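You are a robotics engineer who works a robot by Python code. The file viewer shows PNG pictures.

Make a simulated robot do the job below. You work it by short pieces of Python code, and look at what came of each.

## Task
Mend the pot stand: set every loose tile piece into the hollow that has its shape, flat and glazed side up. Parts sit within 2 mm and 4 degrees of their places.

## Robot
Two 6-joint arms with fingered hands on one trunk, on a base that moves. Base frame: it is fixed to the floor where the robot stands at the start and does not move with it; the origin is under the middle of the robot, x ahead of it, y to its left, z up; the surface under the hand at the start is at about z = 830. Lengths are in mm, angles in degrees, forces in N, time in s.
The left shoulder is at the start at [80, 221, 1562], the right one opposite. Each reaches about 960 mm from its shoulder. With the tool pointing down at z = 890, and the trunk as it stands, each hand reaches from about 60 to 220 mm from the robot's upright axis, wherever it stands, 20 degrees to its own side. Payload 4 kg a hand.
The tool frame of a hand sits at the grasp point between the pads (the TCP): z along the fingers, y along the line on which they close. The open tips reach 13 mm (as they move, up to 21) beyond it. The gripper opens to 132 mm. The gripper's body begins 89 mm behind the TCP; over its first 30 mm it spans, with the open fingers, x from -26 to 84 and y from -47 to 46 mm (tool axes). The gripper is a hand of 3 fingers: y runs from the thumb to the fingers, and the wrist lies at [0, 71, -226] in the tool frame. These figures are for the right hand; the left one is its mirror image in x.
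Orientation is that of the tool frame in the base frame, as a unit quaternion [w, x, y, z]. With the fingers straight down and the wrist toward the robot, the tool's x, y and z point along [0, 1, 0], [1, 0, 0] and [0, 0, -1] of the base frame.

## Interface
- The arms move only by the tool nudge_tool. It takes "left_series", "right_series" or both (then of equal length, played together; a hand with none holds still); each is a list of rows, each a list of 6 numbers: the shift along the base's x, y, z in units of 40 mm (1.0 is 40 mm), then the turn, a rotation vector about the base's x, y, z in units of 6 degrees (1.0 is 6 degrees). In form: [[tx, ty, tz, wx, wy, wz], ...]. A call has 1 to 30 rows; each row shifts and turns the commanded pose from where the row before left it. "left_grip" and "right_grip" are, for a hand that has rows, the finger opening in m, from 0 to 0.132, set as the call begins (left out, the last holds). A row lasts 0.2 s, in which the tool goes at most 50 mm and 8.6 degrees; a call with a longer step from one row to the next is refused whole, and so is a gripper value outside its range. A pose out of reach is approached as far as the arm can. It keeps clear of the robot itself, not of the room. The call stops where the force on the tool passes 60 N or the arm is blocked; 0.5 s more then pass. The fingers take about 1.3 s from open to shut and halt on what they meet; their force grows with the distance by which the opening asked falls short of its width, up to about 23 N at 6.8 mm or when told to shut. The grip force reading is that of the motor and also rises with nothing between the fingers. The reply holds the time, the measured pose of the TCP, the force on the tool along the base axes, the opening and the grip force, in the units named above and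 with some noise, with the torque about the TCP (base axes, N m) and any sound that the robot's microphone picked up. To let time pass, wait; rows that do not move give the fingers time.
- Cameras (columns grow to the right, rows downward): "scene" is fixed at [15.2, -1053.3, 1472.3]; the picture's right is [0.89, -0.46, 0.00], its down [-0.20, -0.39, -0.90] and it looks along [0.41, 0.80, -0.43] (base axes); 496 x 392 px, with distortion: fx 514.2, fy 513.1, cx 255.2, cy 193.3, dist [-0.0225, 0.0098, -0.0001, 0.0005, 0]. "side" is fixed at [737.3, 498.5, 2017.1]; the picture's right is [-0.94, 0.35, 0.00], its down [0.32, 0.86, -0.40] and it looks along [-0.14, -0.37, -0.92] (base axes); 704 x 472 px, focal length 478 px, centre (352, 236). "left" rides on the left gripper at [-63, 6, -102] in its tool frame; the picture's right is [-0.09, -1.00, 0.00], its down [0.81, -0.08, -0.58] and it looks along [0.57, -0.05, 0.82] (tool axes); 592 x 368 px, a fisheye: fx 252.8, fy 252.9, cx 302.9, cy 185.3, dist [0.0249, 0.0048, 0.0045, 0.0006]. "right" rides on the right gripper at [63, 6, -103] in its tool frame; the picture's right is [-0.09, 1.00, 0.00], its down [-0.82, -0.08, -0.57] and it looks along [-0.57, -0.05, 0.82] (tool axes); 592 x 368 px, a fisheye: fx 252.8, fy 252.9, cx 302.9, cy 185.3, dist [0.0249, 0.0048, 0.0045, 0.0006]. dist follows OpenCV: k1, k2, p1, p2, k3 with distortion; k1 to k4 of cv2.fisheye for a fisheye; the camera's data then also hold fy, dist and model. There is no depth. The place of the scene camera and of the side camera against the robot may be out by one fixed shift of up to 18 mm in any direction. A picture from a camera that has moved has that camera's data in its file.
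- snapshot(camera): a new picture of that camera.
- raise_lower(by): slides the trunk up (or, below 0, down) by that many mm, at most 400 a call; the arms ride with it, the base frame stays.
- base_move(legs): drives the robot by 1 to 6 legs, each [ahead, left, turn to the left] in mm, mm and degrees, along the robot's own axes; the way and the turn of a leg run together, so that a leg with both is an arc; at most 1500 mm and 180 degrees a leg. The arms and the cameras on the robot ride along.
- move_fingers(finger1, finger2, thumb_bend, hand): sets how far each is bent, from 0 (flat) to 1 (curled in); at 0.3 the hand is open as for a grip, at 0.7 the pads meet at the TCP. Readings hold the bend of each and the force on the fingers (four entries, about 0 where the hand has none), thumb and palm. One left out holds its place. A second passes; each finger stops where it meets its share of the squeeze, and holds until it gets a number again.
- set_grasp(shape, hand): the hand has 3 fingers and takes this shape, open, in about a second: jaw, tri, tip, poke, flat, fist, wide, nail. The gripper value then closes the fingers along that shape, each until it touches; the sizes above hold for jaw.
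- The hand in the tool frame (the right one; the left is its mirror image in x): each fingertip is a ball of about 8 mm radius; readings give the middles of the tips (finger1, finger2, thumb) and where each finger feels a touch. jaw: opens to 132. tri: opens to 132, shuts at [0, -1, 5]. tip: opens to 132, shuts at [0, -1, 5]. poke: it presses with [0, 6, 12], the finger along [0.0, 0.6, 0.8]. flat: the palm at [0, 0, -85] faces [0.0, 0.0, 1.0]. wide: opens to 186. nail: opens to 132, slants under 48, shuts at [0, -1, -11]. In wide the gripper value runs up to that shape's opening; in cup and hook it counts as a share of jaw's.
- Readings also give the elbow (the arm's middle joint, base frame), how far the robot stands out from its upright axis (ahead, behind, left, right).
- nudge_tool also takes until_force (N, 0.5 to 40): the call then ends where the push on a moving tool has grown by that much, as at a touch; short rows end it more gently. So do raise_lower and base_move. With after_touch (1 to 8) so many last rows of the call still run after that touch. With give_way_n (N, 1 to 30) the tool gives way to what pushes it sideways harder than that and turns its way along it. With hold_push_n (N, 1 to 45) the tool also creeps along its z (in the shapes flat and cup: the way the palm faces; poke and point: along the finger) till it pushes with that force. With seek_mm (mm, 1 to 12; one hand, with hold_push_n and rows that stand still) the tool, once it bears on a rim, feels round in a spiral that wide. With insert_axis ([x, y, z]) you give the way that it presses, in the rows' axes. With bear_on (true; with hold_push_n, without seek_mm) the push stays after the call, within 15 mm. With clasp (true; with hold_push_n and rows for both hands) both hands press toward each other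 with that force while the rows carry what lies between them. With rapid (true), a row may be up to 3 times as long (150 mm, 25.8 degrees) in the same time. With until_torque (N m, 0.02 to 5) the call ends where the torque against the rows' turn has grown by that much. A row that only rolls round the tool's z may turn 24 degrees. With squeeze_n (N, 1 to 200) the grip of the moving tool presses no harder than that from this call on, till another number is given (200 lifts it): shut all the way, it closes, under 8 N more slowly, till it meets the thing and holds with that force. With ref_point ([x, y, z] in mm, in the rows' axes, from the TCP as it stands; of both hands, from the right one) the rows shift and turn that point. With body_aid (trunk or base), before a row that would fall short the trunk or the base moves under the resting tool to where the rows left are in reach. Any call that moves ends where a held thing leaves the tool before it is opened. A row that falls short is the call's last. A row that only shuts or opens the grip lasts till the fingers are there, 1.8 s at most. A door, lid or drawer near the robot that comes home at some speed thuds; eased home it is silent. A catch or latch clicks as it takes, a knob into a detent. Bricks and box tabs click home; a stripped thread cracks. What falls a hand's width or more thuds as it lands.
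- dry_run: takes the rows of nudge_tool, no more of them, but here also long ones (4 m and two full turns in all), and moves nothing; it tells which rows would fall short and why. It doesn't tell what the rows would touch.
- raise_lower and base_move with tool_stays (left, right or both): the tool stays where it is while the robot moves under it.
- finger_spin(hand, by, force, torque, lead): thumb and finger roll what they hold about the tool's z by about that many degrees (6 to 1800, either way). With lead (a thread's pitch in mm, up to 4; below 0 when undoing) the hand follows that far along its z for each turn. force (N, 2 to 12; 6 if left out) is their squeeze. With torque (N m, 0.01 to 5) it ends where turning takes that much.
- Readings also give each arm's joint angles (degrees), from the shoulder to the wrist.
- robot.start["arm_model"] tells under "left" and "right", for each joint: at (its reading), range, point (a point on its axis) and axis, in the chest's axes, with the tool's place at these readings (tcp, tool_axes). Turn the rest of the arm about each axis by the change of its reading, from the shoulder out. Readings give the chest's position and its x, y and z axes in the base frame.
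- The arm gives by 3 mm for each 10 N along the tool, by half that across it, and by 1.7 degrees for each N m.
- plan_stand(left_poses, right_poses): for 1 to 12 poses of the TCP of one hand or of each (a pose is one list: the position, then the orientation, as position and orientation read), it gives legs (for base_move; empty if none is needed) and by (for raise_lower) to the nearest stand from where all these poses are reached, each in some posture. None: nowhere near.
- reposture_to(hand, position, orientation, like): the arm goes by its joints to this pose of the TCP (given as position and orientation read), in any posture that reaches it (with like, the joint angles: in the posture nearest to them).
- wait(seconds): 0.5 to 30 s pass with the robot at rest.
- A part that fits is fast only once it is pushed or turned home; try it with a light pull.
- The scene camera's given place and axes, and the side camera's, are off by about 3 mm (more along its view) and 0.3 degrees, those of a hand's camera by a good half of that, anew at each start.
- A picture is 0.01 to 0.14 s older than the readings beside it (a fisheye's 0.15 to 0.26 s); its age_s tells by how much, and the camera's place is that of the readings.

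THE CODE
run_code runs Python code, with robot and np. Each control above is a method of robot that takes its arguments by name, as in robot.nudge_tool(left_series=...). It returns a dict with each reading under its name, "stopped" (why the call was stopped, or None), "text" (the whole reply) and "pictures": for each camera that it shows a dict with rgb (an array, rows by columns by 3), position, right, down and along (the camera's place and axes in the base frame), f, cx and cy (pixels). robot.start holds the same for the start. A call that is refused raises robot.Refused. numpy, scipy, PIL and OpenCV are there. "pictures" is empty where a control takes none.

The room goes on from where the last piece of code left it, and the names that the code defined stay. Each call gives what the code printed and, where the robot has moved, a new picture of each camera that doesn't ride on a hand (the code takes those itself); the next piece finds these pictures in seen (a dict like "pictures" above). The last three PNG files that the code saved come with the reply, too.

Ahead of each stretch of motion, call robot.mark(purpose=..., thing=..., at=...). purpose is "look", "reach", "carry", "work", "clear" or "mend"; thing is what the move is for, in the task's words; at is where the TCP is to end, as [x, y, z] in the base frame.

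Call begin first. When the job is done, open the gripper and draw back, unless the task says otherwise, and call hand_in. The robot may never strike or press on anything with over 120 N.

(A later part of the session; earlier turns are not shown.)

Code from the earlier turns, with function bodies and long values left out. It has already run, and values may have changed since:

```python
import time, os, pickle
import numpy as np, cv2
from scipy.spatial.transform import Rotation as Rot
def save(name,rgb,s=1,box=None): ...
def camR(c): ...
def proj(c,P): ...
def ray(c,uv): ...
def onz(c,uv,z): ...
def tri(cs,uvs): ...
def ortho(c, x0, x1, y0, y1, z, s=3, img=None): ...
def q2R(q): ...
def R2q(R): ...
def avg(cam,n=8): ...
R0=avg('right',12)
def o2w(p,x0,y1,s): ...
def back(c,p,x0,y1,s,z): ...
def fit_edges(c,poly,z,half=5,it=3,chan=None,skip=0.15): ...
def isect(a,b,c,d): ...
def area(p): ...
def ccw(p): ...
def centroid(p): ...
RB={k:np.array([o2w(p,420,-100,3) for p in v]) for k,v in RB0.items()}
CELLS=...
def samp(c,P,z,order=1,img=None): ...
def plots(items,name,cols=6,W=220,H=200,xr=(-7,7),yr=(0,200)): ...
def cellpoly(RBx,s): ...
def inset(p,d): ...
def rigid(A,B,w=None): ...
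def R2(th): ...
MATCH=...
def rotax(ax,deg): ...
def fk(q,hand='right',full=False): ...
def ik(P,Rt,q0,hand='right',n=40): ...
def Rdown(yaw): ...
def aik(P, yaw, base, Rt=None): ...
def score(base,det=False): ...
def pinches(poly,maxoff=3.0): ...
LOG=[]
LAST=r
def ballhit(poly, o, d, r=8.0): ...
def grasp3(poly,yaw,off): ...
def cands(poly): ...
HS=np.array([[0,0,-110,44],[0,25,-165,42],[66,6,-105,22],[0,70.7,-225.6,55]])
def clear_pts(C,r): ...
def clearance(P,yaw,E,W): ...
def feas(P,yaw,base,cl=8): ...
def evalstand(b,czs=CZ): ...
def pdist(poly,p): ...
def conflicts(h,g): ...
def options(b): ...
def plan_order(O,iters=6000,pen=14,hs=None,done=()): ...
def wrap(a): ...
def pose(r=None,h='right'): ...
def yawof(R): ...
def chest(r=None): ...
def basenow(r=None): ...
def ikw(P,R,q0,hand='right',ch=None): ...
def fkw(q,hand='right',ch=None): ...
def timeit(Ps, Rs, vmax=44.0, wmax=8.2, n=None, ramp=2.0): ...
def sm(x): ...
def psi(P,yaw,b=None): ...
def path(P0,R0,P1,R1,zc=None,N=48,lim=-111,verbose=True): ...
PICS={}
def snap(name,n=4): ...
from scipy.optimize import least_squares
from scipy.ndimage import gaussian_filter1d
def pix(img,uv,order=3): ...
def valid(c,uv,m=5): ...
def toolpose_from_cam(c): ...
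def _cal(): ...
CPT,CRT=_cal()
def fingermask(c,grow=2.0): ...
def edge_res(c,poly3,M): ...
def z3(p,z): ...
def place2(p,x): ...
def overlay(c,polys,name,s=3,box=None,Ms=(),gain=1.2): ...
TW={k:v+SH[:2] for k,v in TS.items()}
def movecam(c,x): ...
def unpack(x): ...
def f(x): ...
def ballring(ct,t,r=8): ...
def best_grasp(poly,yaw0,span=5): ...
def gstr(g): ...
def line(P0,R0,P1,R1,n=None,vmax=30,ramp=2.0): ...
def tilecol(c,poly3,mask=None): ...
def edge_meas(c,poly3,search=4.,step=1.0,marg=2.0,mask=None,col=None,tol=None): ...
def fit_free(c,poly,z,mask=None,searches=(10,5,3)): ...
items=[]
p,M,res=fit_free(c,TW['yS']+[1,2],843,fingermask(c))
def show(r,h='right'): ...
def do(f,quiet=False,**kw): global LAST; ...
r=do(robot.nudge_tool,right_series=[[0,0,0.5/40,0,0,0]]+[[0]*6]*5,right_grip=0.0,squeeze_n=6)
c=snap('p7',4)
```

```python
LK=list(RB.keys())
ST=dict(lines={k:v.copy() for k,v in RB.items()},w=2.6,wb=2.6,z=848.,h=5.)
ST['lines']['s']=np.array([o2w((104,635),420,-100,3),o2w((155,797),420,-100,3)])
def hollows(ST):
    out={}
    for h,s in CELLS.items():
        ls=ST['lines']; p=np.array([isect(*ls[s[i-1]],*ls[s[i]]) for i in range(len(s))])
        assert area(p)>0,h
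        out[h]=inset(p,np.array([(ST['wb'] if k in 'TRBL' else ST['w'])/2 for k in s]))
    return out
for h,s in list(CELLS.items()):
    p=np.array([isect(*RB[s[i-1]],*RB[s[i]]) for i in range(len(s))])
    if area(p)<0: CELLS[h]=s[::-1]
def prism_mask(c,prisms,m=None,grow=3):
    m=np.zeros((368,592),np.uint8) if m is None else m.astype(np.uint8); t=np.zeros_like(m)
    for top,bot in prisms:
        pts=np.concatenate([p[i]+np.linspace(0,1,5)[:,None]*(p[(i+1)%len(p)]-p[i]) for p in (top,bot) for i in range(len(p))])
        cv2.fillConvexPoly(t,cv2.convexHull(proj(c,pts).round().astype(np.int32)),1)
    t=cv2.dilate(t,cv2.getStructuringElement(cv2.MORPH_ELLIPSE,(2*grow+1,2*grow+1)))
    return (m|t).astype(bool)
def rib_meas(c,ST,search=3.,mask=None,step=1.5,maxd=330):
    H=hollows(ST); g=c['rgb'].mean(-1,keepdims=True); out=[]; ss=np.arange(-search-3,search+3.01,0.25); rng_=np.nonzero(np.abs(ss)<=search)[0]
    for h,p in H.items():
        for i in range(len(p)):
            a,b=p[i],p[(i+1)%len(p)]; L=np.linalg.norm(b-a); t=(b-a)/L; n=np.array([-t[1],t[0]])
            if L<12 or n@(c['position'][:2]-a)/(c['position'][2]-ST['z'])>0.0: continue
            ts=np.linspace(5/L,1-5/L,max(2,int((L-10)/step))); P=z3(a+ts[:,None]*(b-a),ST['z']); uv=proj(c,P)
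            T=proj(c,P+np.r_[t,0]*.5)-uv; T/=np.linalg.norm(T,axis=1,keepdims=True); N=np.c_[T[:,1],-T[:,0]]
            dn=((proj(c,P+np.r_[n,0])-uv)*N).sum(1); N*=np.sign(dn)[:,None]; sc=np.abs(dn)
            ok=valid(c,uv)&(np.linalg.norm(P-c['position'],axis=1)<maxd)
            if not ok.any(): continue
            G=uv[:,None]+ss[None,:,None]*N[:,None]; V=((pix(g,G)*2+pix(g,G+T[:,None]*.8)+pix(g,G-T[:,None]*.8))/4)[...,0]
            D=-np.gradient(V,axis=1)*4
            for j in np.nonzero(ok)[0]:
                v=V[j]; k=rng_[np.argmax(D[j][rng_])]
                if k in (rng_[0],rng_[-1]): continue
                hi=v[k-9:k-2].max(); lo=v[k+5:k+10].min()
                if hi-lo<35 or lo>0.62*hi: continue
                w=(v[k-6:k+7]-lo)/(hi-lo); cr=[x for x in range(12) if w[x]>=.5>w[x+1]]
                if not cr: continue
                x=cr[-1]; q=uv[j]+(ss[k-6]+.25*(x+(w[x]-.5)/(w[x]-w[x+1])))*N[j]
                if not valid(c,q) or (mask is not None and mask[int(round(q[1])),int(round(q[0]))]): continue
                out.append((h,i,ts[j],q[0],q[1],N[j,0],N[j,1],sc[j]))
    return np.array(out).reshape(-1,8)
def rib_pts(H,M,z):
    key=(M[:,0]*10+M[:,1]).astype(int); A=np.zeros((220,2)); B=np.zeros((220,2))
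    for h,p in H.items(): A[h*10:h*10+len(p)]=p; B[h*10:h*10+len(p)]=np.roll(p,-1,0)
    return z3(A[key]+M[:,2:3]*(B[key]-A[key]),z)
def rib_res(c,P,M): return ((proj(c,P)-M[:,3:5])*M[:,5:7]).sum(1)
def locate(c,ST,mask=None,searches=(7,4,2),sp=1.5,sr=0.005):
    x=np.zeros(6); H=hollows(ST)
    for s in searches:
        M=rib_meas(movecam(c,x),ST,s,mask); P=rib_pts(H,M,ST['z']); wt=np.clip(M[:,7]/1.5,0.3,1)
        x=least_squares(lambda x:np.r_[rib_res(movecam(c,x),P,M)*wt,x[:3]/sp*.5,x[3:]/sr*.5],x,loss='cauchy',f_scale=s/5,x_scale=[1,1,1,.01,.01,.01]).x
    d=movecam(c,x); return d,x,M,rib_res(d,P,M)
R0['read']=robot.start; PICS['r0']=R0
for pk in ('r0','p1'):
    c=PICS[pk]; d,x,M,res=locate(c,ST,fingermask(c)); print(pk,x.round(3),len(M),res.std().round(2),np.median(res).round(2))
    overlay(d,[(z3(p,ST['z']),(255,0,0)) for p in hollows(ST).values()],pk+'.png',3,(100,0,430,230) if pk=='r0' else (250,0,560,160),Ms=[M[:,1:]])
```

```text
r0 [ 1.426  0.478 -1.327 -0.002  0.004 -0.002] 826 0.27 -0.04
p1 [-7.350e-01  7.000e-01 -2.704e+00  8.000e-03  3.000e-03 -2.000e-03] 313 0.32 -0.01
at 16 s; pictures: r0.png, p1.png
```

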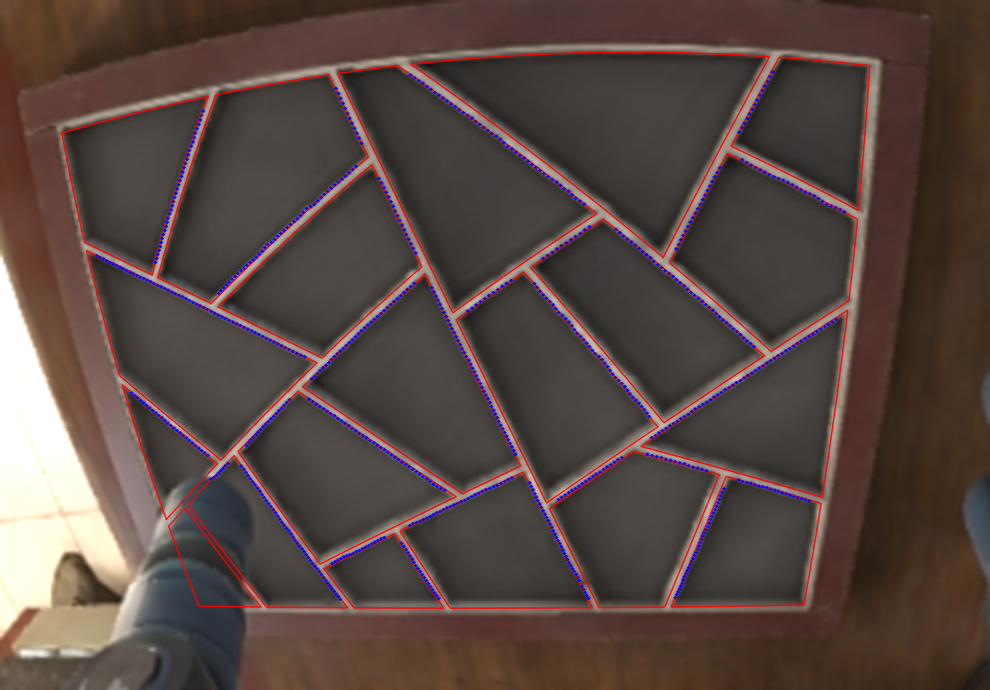

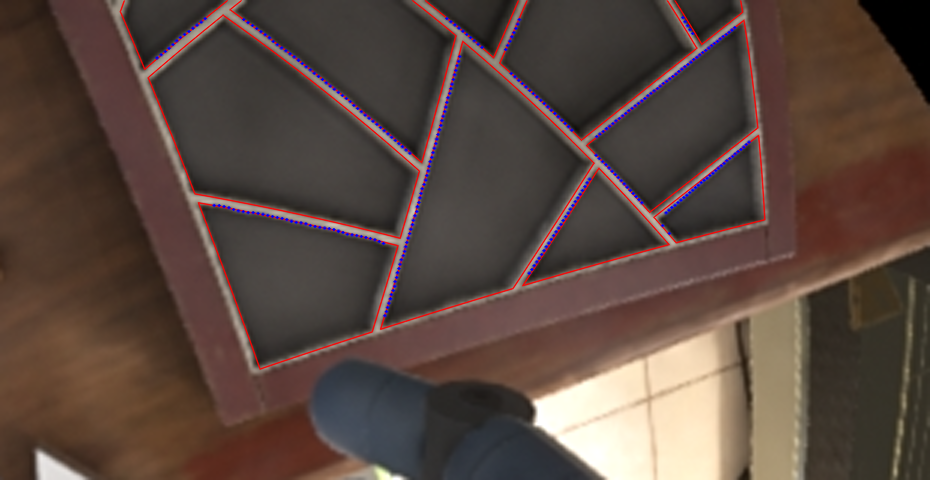

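```python
CPT=np.array([63,6,-103.])
def camtool(c):
    R=camR(c).T@CRT; return c['position']-R@CPT,R
TILE={k:h for h,(k,sh) in MATCH.items()}
def match_shift(poly,hp):
    return min(((rigid(np.roll(poly,s,0),inset(hp,1.))[2],s) for s in range(len(poly))))[1]
def edge_align(tile,hp):
    # rigid move of tile (same vertex order as hp) that evens out the gaps
    th,tr,e=rigid(tile,inset(hp,1.)); t0=tile@R2(th).T+tr
    def gaps(t):
        d=np.roll(hp,-1,0)-hp; d/=np.linalg.norm(d,axis=1,keepdims=True); n=np.c_[-d[:,1],d[:,0]]
        return np.c_[((t-hp)*n).sum(1),((np.roll(t,-1,0)-hp)*n).sum(1)]
    L=np.linalg.norm(np.roll(hp,-1,0)-hp,axis=1); w=np.sqrt(np.minimum(L,45)/45)[:,None]
    x=least_squares(lambda x:((gaps(place2(t0,x[:3]))-x[3])*w).ravel(),[0,0,0,1.]).x; t1=place2(t0,x[:3])
    th,tr,e=rigid(tile,t1); return th,tr,gaps(t1)
c=PICS['p6']; pY,M,res=fit_free(c,TW['yS']+[1,2],844,fingermask(c))
H=hollows(ST); pY=np.roll(pY,match_shift(pY,H[13]),0); th,tr,gp=edge_align(pY,H[13]); print(np.degrees(th),gp.round(2))
Pt,Rt=camtool(c); P1=np.r_[R2(th)@Pt[:2]+tr,895]; R1_=Rdown(yawof(Rt)+np.degrees(th)); print(P1,yawof(R1_))
P0,Rr0=camtool(PICS['p7']); Ps,Rs=path(P0,Rr0,P1,R1_,zc=910); rows=np.r_[timeit(Ps,Rs),np.zeros((2,6))]; print(len(rows)); print(rows.round(2))
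print(robot.dry_run(right_series=rows.tolist())['text'])
```

```text
101.00275394547201 [[0.73 0.57]
 [1.15 1.28]
 [0.7  0.59]
 [0.76 1.17]]
[ 530.73349906 -358.24740949  895.        ] 17.097929539004284
path yaw -84->17 tilt 34 err 0.000 clear 109 Jmin [  -3.  -16.    0.   53.  -37. -110.  -67.] Jmax [ 73.  33.   0. 118.  42. -78. 112.]
23
[[ 0.    0.    0.32  0.    0.    0.  ]
 [-0.01 -0.37  0.7   0.03 -0.04  0.36]
 [-0.02 -0.99  0.33  0.21 -0.4   0.95]
 [-0.02 -1.02  0.08  0.24 -0.8   0.97]
 [-0.02 -0.96  0.    0.05 -0.96  0.89]
 [-0.02 -0.95  0.   -0.23 -0.97  0.84]
 [-0.02 -1.    0.   -0.56 -0.84  0.83]
 [-0.02 -0.99  0.   -0.8  -0.7   0.76]
 [-0.02 -0.98  0.   -0.99 -0.5   0.69]
 [-0.02 -1.    0.   -1.1  -0.17  0.67]
 [-0.02 -1.03  0.   -1.1   0.18  0.67]
 [-0.02 -1.02  0.   -1.11  0.16  0.65]
 [-0.02 -1.05  0.   -0.92  0.6   0.68]
 [-0.02 -1.05  0.   -0.72  0.75  0.71]
 [-0.02 -1.03  0.   -0.43  0.89  0.75]
 [-0.02 -1.01 -0.   -0.06  1.04  0.79]
 [-0.02 -0.97 -0.03  0.2   0.99  0.82]
 [-0.01 -0.68 -0.04  0.64  0.96  0.61]
 [-0.01 -0.69 -0.07  0.76  0.84  0.65]
 [-0.01 -0.52 -0.09  0.7   0.6   0.49]
 [-0.   -0.26 -0.14  0.14  0.11  0.25]
 [ 0.    0.    0.    0.    0.    0.  ]
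 [ 0.    0.    0.    0.    0.    0.  ]]
every row is in reach
right fingertips at the last pose, as now bent (base frame): [[550.0, -341.0, 890.0], [556.0, -365.0, 890.0], [508.0, -367.0, 891.0]]
at 16 s; pictures: scene, side
```

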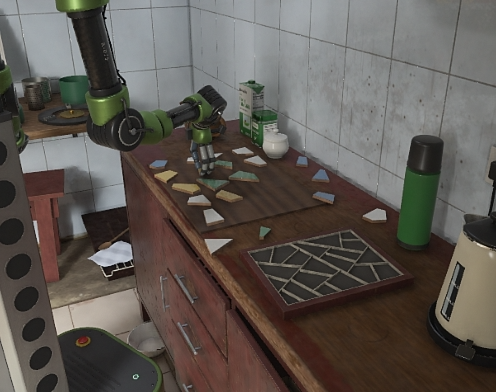

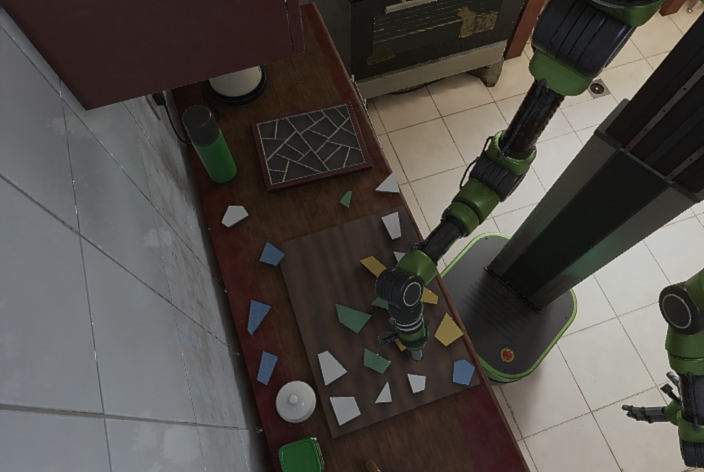

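```python
def shoulder(b=None):
    b=basenow() if b is None else b; hr=np.radians(b[2]); return np.array([b[0]+81*np.cos(hr)+221*np.sin(hr),b[1]+81*np.sin(hr)-221*np.cos(hr)])
def path(P0,R0,P1,R1,zc=None,N=48,lim=-111.5,verbose=True,bulge=None):
    P0=np.array(P0,float); P1=np.array(P1,float); y0,y1=yawof(R0),yawof(R1)
    p0,a0=psi(P0,y0); p1,a1=psi(P1,y1); y1u=y0+(p1+a1)-(p0+a0)
    t0=Rot.from_matrix(Rdown(y0).T@R0).as_rotvec(); t1=Rot.from_matrix(Rdown(y1).T@R1).as_rotvec()
    s=np.linspace(0,1,N+1)
    if zc is None: u=s; z=P0[2]+(P1[2]-P0[2])*s
    else:
        up=max(zc-P0[2],0); dn=max(zc-P1[2],0); zc=max(zc,min(P0[2],P1[2]))
        a=0.06 if up>22 else 0; b=0.03 if dn>22 else 0
        u=sm((s-a)/(1-a-b))
        z=P0[2]+(zc-P0[2])*np.sin(np.clip(s/0.28,0,1)*np.pi/2)+(P1[2]-zc)*(1-np.cos(np.clip((s-0.72)/0.28,0,1)*np.pi/2))
    Ps0=np.c_[P0[0]+(P1[0]-P0[0])*u,P0[1]+(P1[1]-P0[1])*u,z]
    Rs0=[Rdown(y0+(y1u-y0)*x)@Rot.from_rotvec(t0+(t1-t0)*x).as_matrix() for x in u]
    S=shoulder(); mid=(P0[:2]+P1[:2])/2-S; bd=np.r_[mid/np.linalg.norm(mid),0]; best=None; dist=np.linalg.norm(P1[:2]-P0[:2])
    for bl in ([0,60,120,170] if bulge is None else [bulge]):
        if bl>0.3*dist+20: continue
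        Ps=Ps0+bl*(4*u*(1-u))[:,None]*bd; Rs=Rs0
        q=np.array(LAST['right_joint angles']); need=np.zeros(N+1); axs=[]; bad=0
        for i in range(N+1):
            az=np.radians(psi(Ps[i],0.)[1]); ax=np.array([np.sin(az),-np.cos(az),0]); axs.append(ax)
            for tl in np.arange(0,46,2.):
                qq,e=ikw(Ps[i],rotax(ax,tl)@Rs[i],q)
                if e<2e-3 and qq[5]>=lim and qq[3]>18: break
                if i in (0,N): break
            need[i]=tl; q=qq
        tilt=np.zeros(N+1)
        for i in np.nonzero(need)[0]:
            w=np.where(u<=u[i],sm(1-(u[i]-u)/max(min(u[i],0.45),1e-6)),sm(1-(u-u[i])/max(min(1-u[i],0.45),1e-6))); tilt=np.maximum(tilt,need[i]*w)
        tilt[0]=tilt[-1]=0
        Rs=[rotax(axs[i],tilt[i])@Rs[i] for i in range(N+1)]
        q=np.array(LAST['right_joint angles']); Q=[]; cl=[]; er=0
        for i in range(N+1):
            q,e=ikw(Ps[i],Rs[i],q); Q.append(q); er=max(er,e)
            cl.append(min(clear_pts(Ps[i]+Rs[i]@x[:3],x[3]) for x in HS))
        Q=np.array(Q); cost=tilt.max()+bl*0.08+3*max(0,min(25,cl[0],cl[-1])-min(cl))+er*1e3
        if best is None or cost<best[0]: best=(cost,Ps,Rs,'path yaw %.0f->%.0f bulge %d tilt %.0f err %.3f clear %.0f Jmin %s Jmax %s'%(y0,y1u,bl,tilt.max(),er,min(cl),Q.min(0).round(),Q.max(0).round()))
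        if tilt.max()==0 and min(cl)>25: break
    if verbose: print(best[3])
    return best[1],best[2]
Z=[0.]*6
robot.mark(purpose='carry',thing='small yellow tile piece',at=[531,-358,860])
r=do(robot.nudge_tool,right_series=[[0,0,x/40,0,0,0] for x in (4,8,6)]+[Z,Z])
c=snap('p8',4); save('a.png',c['rgb']*1.2,4,(170,60,450,250))
def totool(c):
    d=dict(c); d['position']=CPT.copy(); d['right'],d['down'],d['along']=CRT; return d
def fit6(c,poly3,mask=None,searches=(8,4,2),sig=(5,5,1.0,0.03,0.03,0.3),col=None):
    cen=poly3.mean(0); x=np.zeros(6); sig=np.array(sig)
    mv=lambda x:(poly3-cen)@Rot.from_rotvec(x[3:]).as_matrix().T+cen+x[:3]
    for s in searches:
        M=edge_meas(c,mv(x),s,mask=mask,col=col)
        x=least_squares(lambda x:np.r_[edge_res(c,mv(x),M)*M[:,6],x/sig*0.5],x,loss='soft_l1',f_scale=s/6,x_scale=[1,1,1,.02,.02,.02]).x
    return mv(x),x,M,edge_res(c,mv(x),M)
Pt,Rt=camtool(PICS['p6']); T3=(z3(pY,844)-Pt)@Rt; print(T3.round(2))
for pk in ('p6','p7','p8'):
    c=totool(PICS[pk]); q,x,M,res=fit6(c,T3,fingermask(c,1)); print(pk,x[:3].round(2),np.degrees(x[3:]).round(2),len(M),res.std().round(2))
```

```text
t 17.0 stop None p [543.3, 342.8, 869.9] q [0.003, 0.999, 0.054, 0.0] F [-0.4, 0.6, -0.5] w 31.2 gf 5.2
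  tips [[12.2, 22.7, 5.8], [-11.6, 23.0, 4.9], [-0.1, -24.2, 4.1]] ff [3.2, 3.2, 0.0, 0.0, 6.0, 0.1] touch [[12.1, 17.1, 5.4], [-10.7, 16.7, 4.9], [0.2, -18.6, 5.9]] chest 1472.9
[[ 19.89  17.14   8.18]
 [ 17.25 -18.2    8.01]
 [ -4.19 -17.48   8.03]
 [-18.    17.17   8.21]]
p6 [ 0.  0. -0.] [-0.    0.01  0.  ] 110 0.13
p7 [ 0.84 -1.25  0.53] [-0.59 -0.21  0.02] 73 0.18
p8 [ 0.74 -0.52  0.39] [-1.93 -0.68 -0.27] 67 0.41
at 17 s; pictures: scene, side, a.png
```

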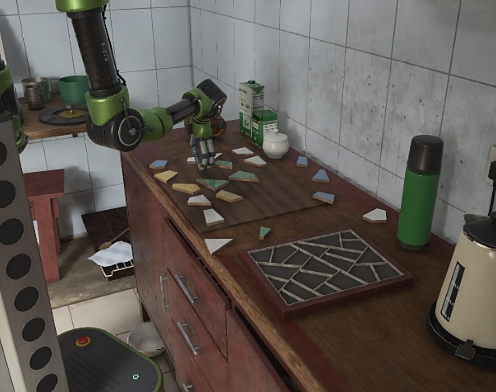

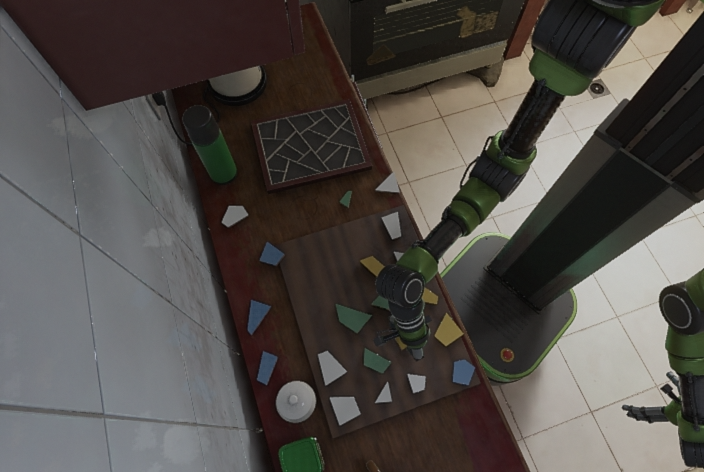

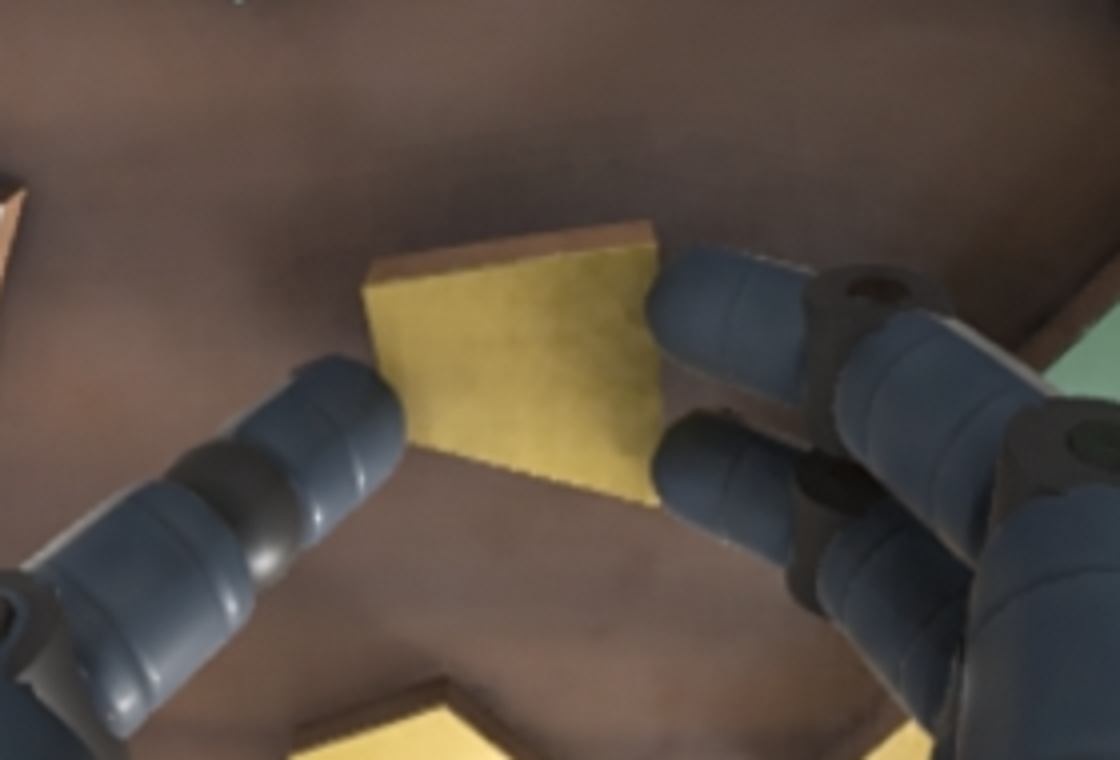

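```python
P0,Rr0=camtool(PICS['p8']); P1[2]=885; Ps,Rs=path(P0,Rr0,P1,R1_,zc=905); rows=np.r_[timeit(Ps,Rs),np.zeros((2,6))]; print(len(rows))
dr=robot.dry_run(right_series=rows.tolist())['text']; print(dr)
if 'every row is in reach' in dr:
    r=do(robot.nudge_tool,right_series=rows.tolist())
    c=snap('p9',6); save('a.png',c['rgb']*1.2,2); print(camtool(c)[0],P1)
```

```text
path yaw -84->17 bulge 0 tilt 32 err 0.000 clear 106 Jmin [  -3.  -15.    0.   51.  -36. -111.  -66.] Jmax [ 73.  34.   0. 117.  42. -80. 113.]
22
every row is in reach
right fingertips at the last pose, as now bent (base frame): [[548.0, -340.0, 880.0], [555.0, -363.0, 880.0], [507.0, -365.0, 881.0]]
t 22.2 stop None p [529.2, -358.9, 883.1] q [-0.001, 0.596, 0.803, 0.0] F [0.1, -0.1, 0.5] w 31.0 gf 5.8
  tips [[12.2, 22.7, 5.8], [-11.6, 23.0, 4.9], [-0.1, -24.2, 4.1]] ff [2.7, 2.7, 0.0, 0.1, 4.9, 0.1] touch [[12.1, 16.6, 6.5], [-11.1, 17.0, 6.1], [0.1, -17.9, 7.0]] chest 1472.1
[ 530.73920573 -357.16727843  883.32595745] [ 530.73349906 -358.24740949  885.        ]
at 22 s; pictures: scene, side, a.png
```

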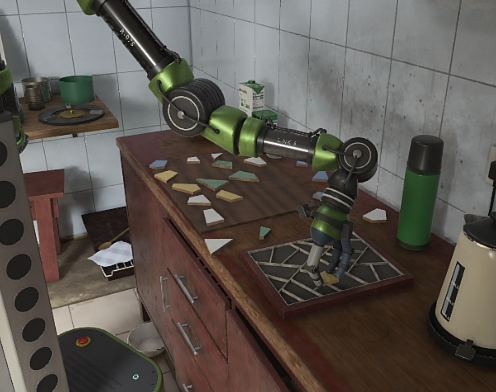

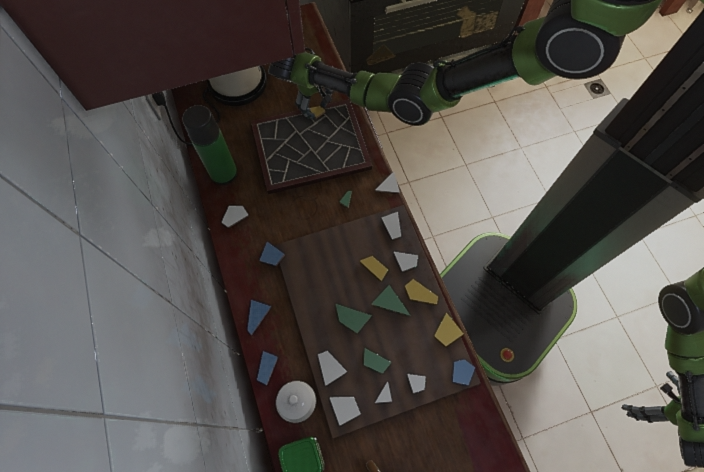

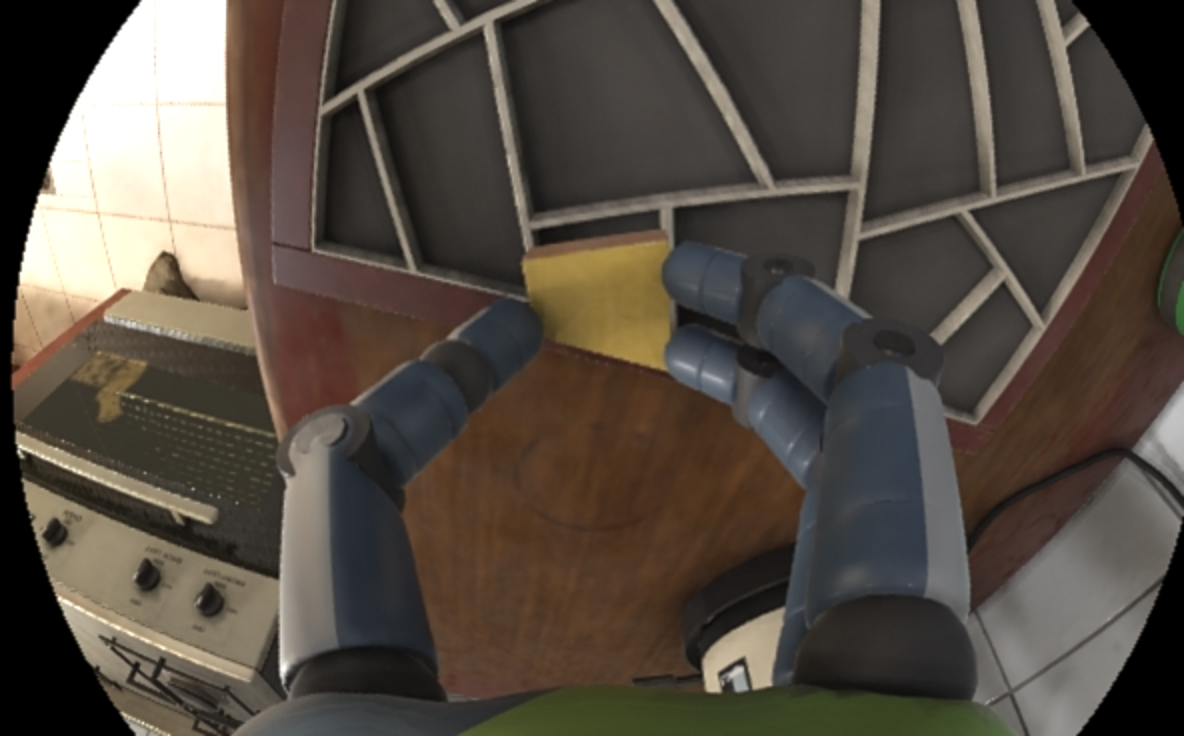

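```python
c=PICS['p9']
Tq,x,M,res=fit6(totool(c),T3,fingermask(c,1)); print(x[:3].round(2),np.degrees(x[3:]).round(2),len(M),res.std().round(2))
Pt,Rt=camtool(c); Tw=Tq@Rt.T+Pt
mask=prism_mask(c,[(Tw,Tw-[0,0,8])],fingermask(c))
d,x,M,res=locate(c,ST,mask,searches=(10,6,3,2),sp=3); print(x.round(4),len(M),res.std())
overlay(d,[(z3(p,ST['z']),(255,0,0)) for p in hollows(ST).values()],'a.png',4,(130,0,450,200),Ms=[M[:,1:]])
save('b.png',c['rgb']*1.4,7,(145,30,345,160))
```

```text
[ 1.05 -0.72  1.02] [-0.57 -0.44  0.92] 74 0.23
[-0.1833  1.6706 -0.9958 -0.0136 -0.0044 -0.0019] 396 0.5690699925029291
at 22 s; pictures: a.png, b.png
```

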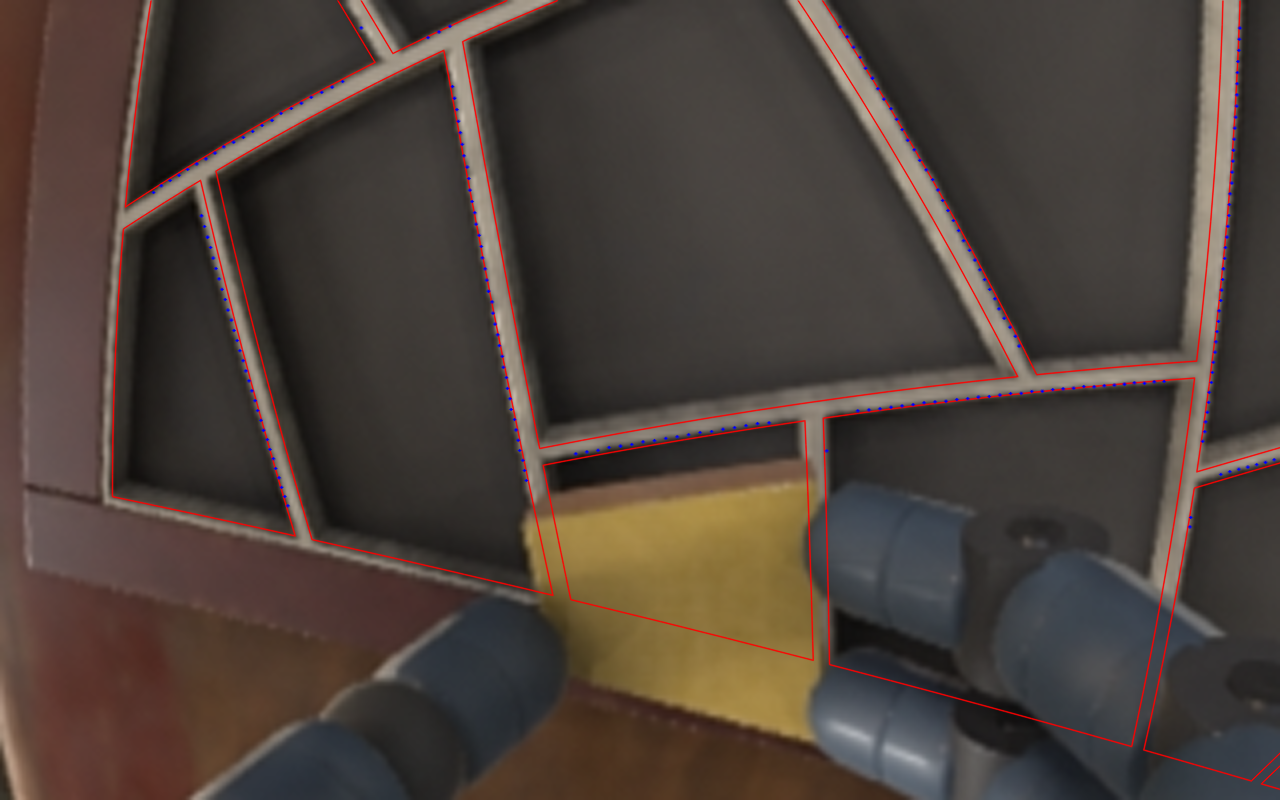

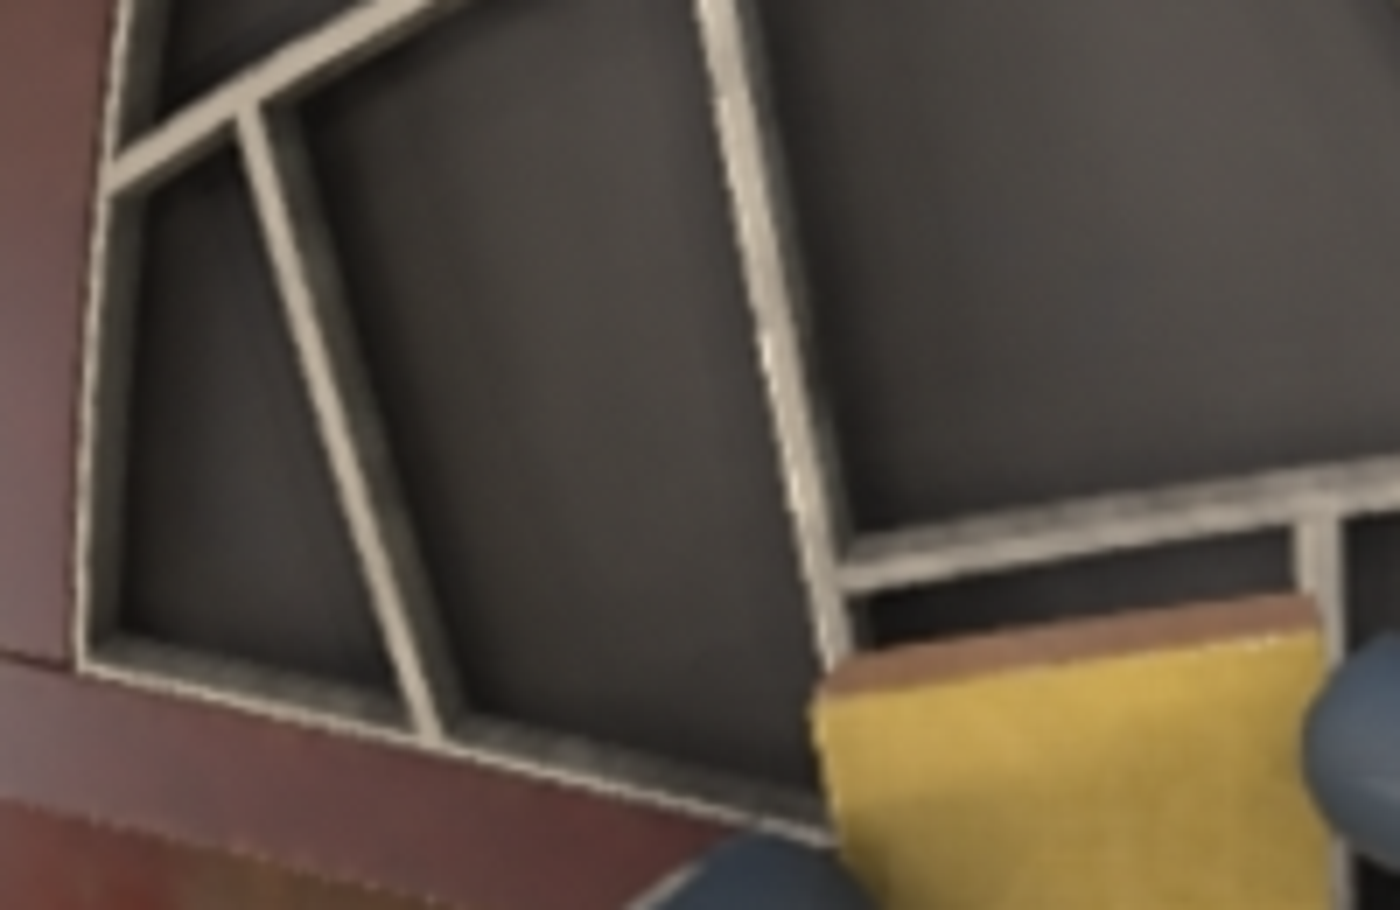

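```python
def rib_meas(c,ST,search=3.,mask=None,step=1.5,maxd=330,near=True):
    H=hollows(ST); g=c['rgb'].mean(-1,keepdims=True); out=[]; ss=np.arange(-search-3,search+3.01,0.25); rng_=np.nonzero(np.abs(ss)<=search)[0]
    for h,p in H.items():
        for i in range(len(p)):
            a,b=p[i],p[(i+1)%len(p)]; L=np.linalg.norm(b-a); t=(b-a)/L; n=np.array([-t[1],t[0]])
            sl=n@(c['position'][:2]-a)/(c['position'][2]-ST['z']); bord=CELLS[h][i] in 'TRBL'
            if L<12 or (sl>0.02 and not near): continue
            ts=np.linspace(5/L,1-5/L,max(2,int((L-10)/step))); P=z3(a+ts[:,None]*(b-a),ST['z']); uv=proj(c,P)
            T=proj(c,P+np.r_[t,0]*.5)-uv; T/=np.linalg.norm(T,axis=1,keepdims=True); N=np.c_[T[:,1],-T[:,0]]
            dn=((proj(c,P+np.r_[n,0])-uv)*N).sum(1); N*=np.sign(dn)[:,None]; sc=np.abs(dn)
            ok=valid(c,uv)&(np.linalg.norm(P-c['position'],axis=1)<maxd)
            if sl>0.02: ok&=(sl*ST['h']*sc>search+1.0)
            wpx=sc*(ST['wb'] if bord else ST['w'])
            if not ok.any(): continue
            G=uv[:,None]+ss[None,:,None]*N[:,None]; V=((pix(g,G)*2+pix(g,G+T[:,None]*.8)+pix(g,G-T[:,None]*.8))/4)[...,0]
            D=-np.gradient(V,axis=1)*4
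            for j in np.nonzero(ok)[0]:
                v=V[j]; k=rng_[np.argmax(D[j][rng_])]
                if k in (rng_[0],rng_[-1]): continue
                hi=v[k-9:k-2].max(); lo=v[k+5:k+10].min()
                if hi-lo<35 or lo>0.62*hi: continue
                w=(v[k-6:k+7]-lo)/(hi-lo); cr=[x for x in range(12) if w[x]>=.5>w[x+1]]
                if not cr: continue
                x=cr[-1]; s=ss[k-6]+.25*(x+(w[x]-.5)/(w[x]-w[x+1]))
                # thin bright strips look wider than they are
                s-=np.interp(wpx[j],[0.8,1.2,1.6,2.0,2.6,3.2],[0.58,0.42,0.28,0.17,0.06,0])
                q=uv[j]+s*N[j]
                if not valid(c,q) or (mask is not None and mask[int(round(q[1])),int(round(q[0]))]): continue
                out.append((h,i,ts[j],q[0],q[1],N[j,0],N[j,1],sc[j]))
    return np.array(out).reshape(-1,8)
MOUNT=np.zeros(6)
def mounted(c,m=None):
    m=MOUNT if m is None else m; P,R=camtool(c); return movecam(c,np.r_[R@m[:3],R@m[3:]])
def mkST(ST,x):
    S=dict(ST); S['z'],S['w']=x[0],x[1]; S['wb']=x[2]; S['lines']={}
    for i,k in enumerate(LK):
        a,b=ST['lines'][k]; t=(b-a)/np.linalg.norm(b-a); n=np.array([-t[1],t[0]]); S['lines'][k]=np.array([a+n*x[3+2*i],b+n*x[4+2*i]])
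    return S
BA={}   # name -> dict(mask,x,sp,sr)
def bundle(names,it=2,searches=(3,2),mountprior=(1.5,0.003)):
    global ST,MOUNT
    for s in searches:
        Ms={n:rib_meas(movecam(mounted(PICS[n]),BA[n]['x']),ST,s,BA[n]['mask'],step=2.0) for n in names}
        nl=3+2*len(LK); S0_=ST
        def f(x):
            S=mkST(S0_,x); H=hollows(S); m=x[nl:nl+6]; r=[]
            for j,n in enumerate(names):
                xi=x[nl+6+6*j:nl+12+6*j]; M=Ms[n]; e=rib_res(movecam(mounted(PICS[n],m),xi),rib_pts(H,M,S['z']),M)*np.clip(M[:,7]/1.5,.3,1)
                e=e/np.sqrt(1+np.abs(e)/0.3)*1.0; r+=[e,xi[:3]/BA[n]['sp']*.5,xi[3:]/BA[n]['sr']*.5]
            ls=S['lines']; dT,dR,dB,dL=[(ls[k][1]-ls[k][0])/np.linalg.norm(ls[k][1]-ls[k][0]) for k in 'TRBL']
            r+=[np.array([dT@dR,dR@dB,dB@dL])*1000,[(x[2]-x[1])*5],m[:3]/mountprior[0]*.5,m[3:]/mountprior[1]*.5,x[3:nl]*0.03]
            return np.concatenate(r)
        x0=np.r_[ST['z'],ST['w'],ST['wb'],np.zeros(2*len(LK)),MOUNT,np.concatenate([BA[n]['x'] for n in names])]
        sc=np.r_[np.ones(nl),np.tile([1,1,1,.005,.005,.005],len(names)+1)]
        x=least_squares(f,x0,x_scale=sc,diff_step=None,max_nfev=12).x
        ST=mkST(S0_,x); MOUNT=x[nl:nl+6]
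        for j,n in enumerate(names): BA[n]['x']=x[nl+6+6*j:nl+12+6*j]
    H=hollows(ST); print('z %.2f w %.2f wb %.2f'%(ST['z'],ST['w'],ST['wb']),'mount',MOUNT[:3].round(2),np.degrees(MOUNT[3:]).round(2))
    for n in names:
        M=Ms[n]; e=rib_res(movecam(mounted(PICS[n]),BA[n]['x']),rib_pts(H,M,ST['z']),M); print(' ',n,len(M),'mad %.2f'%(1.48*np.median(np.abs(e))),BA[n]['x'][:3].round(2),np.degrees(BA[n]['x'][3:]).round(2))
ST['h']=6.5
for n,mk,sp,sr in (('r0',fingermask(R0),0.6,0.002),('p1',fingermask(PICS['p1']),1.5,0.006),('p9',mask,0.6,0.002)):
    d,x,M,res=locate(PICS[n],ST,mk,searches=(8,4,2),sp=3); BA[n]=dict(mask=mk,x=x,sp=sp,sr=sr)
t=time.time(); bundle(['r0','p1','p9'],searches=(3,2,2)); print(time.time()-t)
d=movecam(mounted(PICS['p9']),BA['p9']['x']); M=rib_meas(d,ST,2,mask)
overlay(d,[(z3(p,ST['z']),(255,0,0)) for p in hollows(ST).values()],'a.png',3,(140,0,592,230),Ms=[M[:,1:]])
H=hollows(ST); items=[]
for h,p in H.items():
    for i in range(len(p)):
        a,b=p[i],p[(i+1)%len(p)]; t=(b-a)/np.linalg.norm(b-a); n=np.array([-t[1],t[0]]); sl=n@(d['position'][:2]-a)/(d['position'][2]-ST['z'])
        uv=proj(d,z3(np.array([a+(b-a)*.3,a+(b-a)*.7]),ST['z']))
        if sl>0.35 and valid(d,uv).all() and not mask[uv[:,1].astype(int),uv[:,0].astype(int)].any():
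            zs=np.arange(-6,14,0.1); ts=np.linspace(.3,.7,25); P=np.concatenate([np.broadcast_to((a+ts[:,None]*(b-a))[:,None],(25,len(zs),2)),np.broadcast_to((ST['z']-zs)[None,:,None],(25,len(zs),1))],-1)
            v=np.median(pix(d['rgb'],proj(d,P)),0); items.append(('%s %s sl %.2f'%(h,CELLS[h][i],sl),[(zs,v.mean(1))]))
plots(items[:15],'b.png',cols=5,W=260,H=200,xr=(-6,14),yr=(0,200))
```

```text
z 849.80 w 2.50 wb 2.50 mount [-0.79 -0.22 -0.  ] [-0.05 -0.16  0.05]
  r0 803 mad 0.15 [-0.05  0.18  0.09] [-0.03  0.01 -0.01]
  p1 363 mad 0.16 [-0.34  0.26 -1.63] [ 0.14 -0.03  0.04]
  p9 376 mad 0.13 [ 0.1  -0.22  0.17] [-0.02 -0.05 -0.02]
24.514956951141357
at 22 s; pictures: a.png, b.png
```

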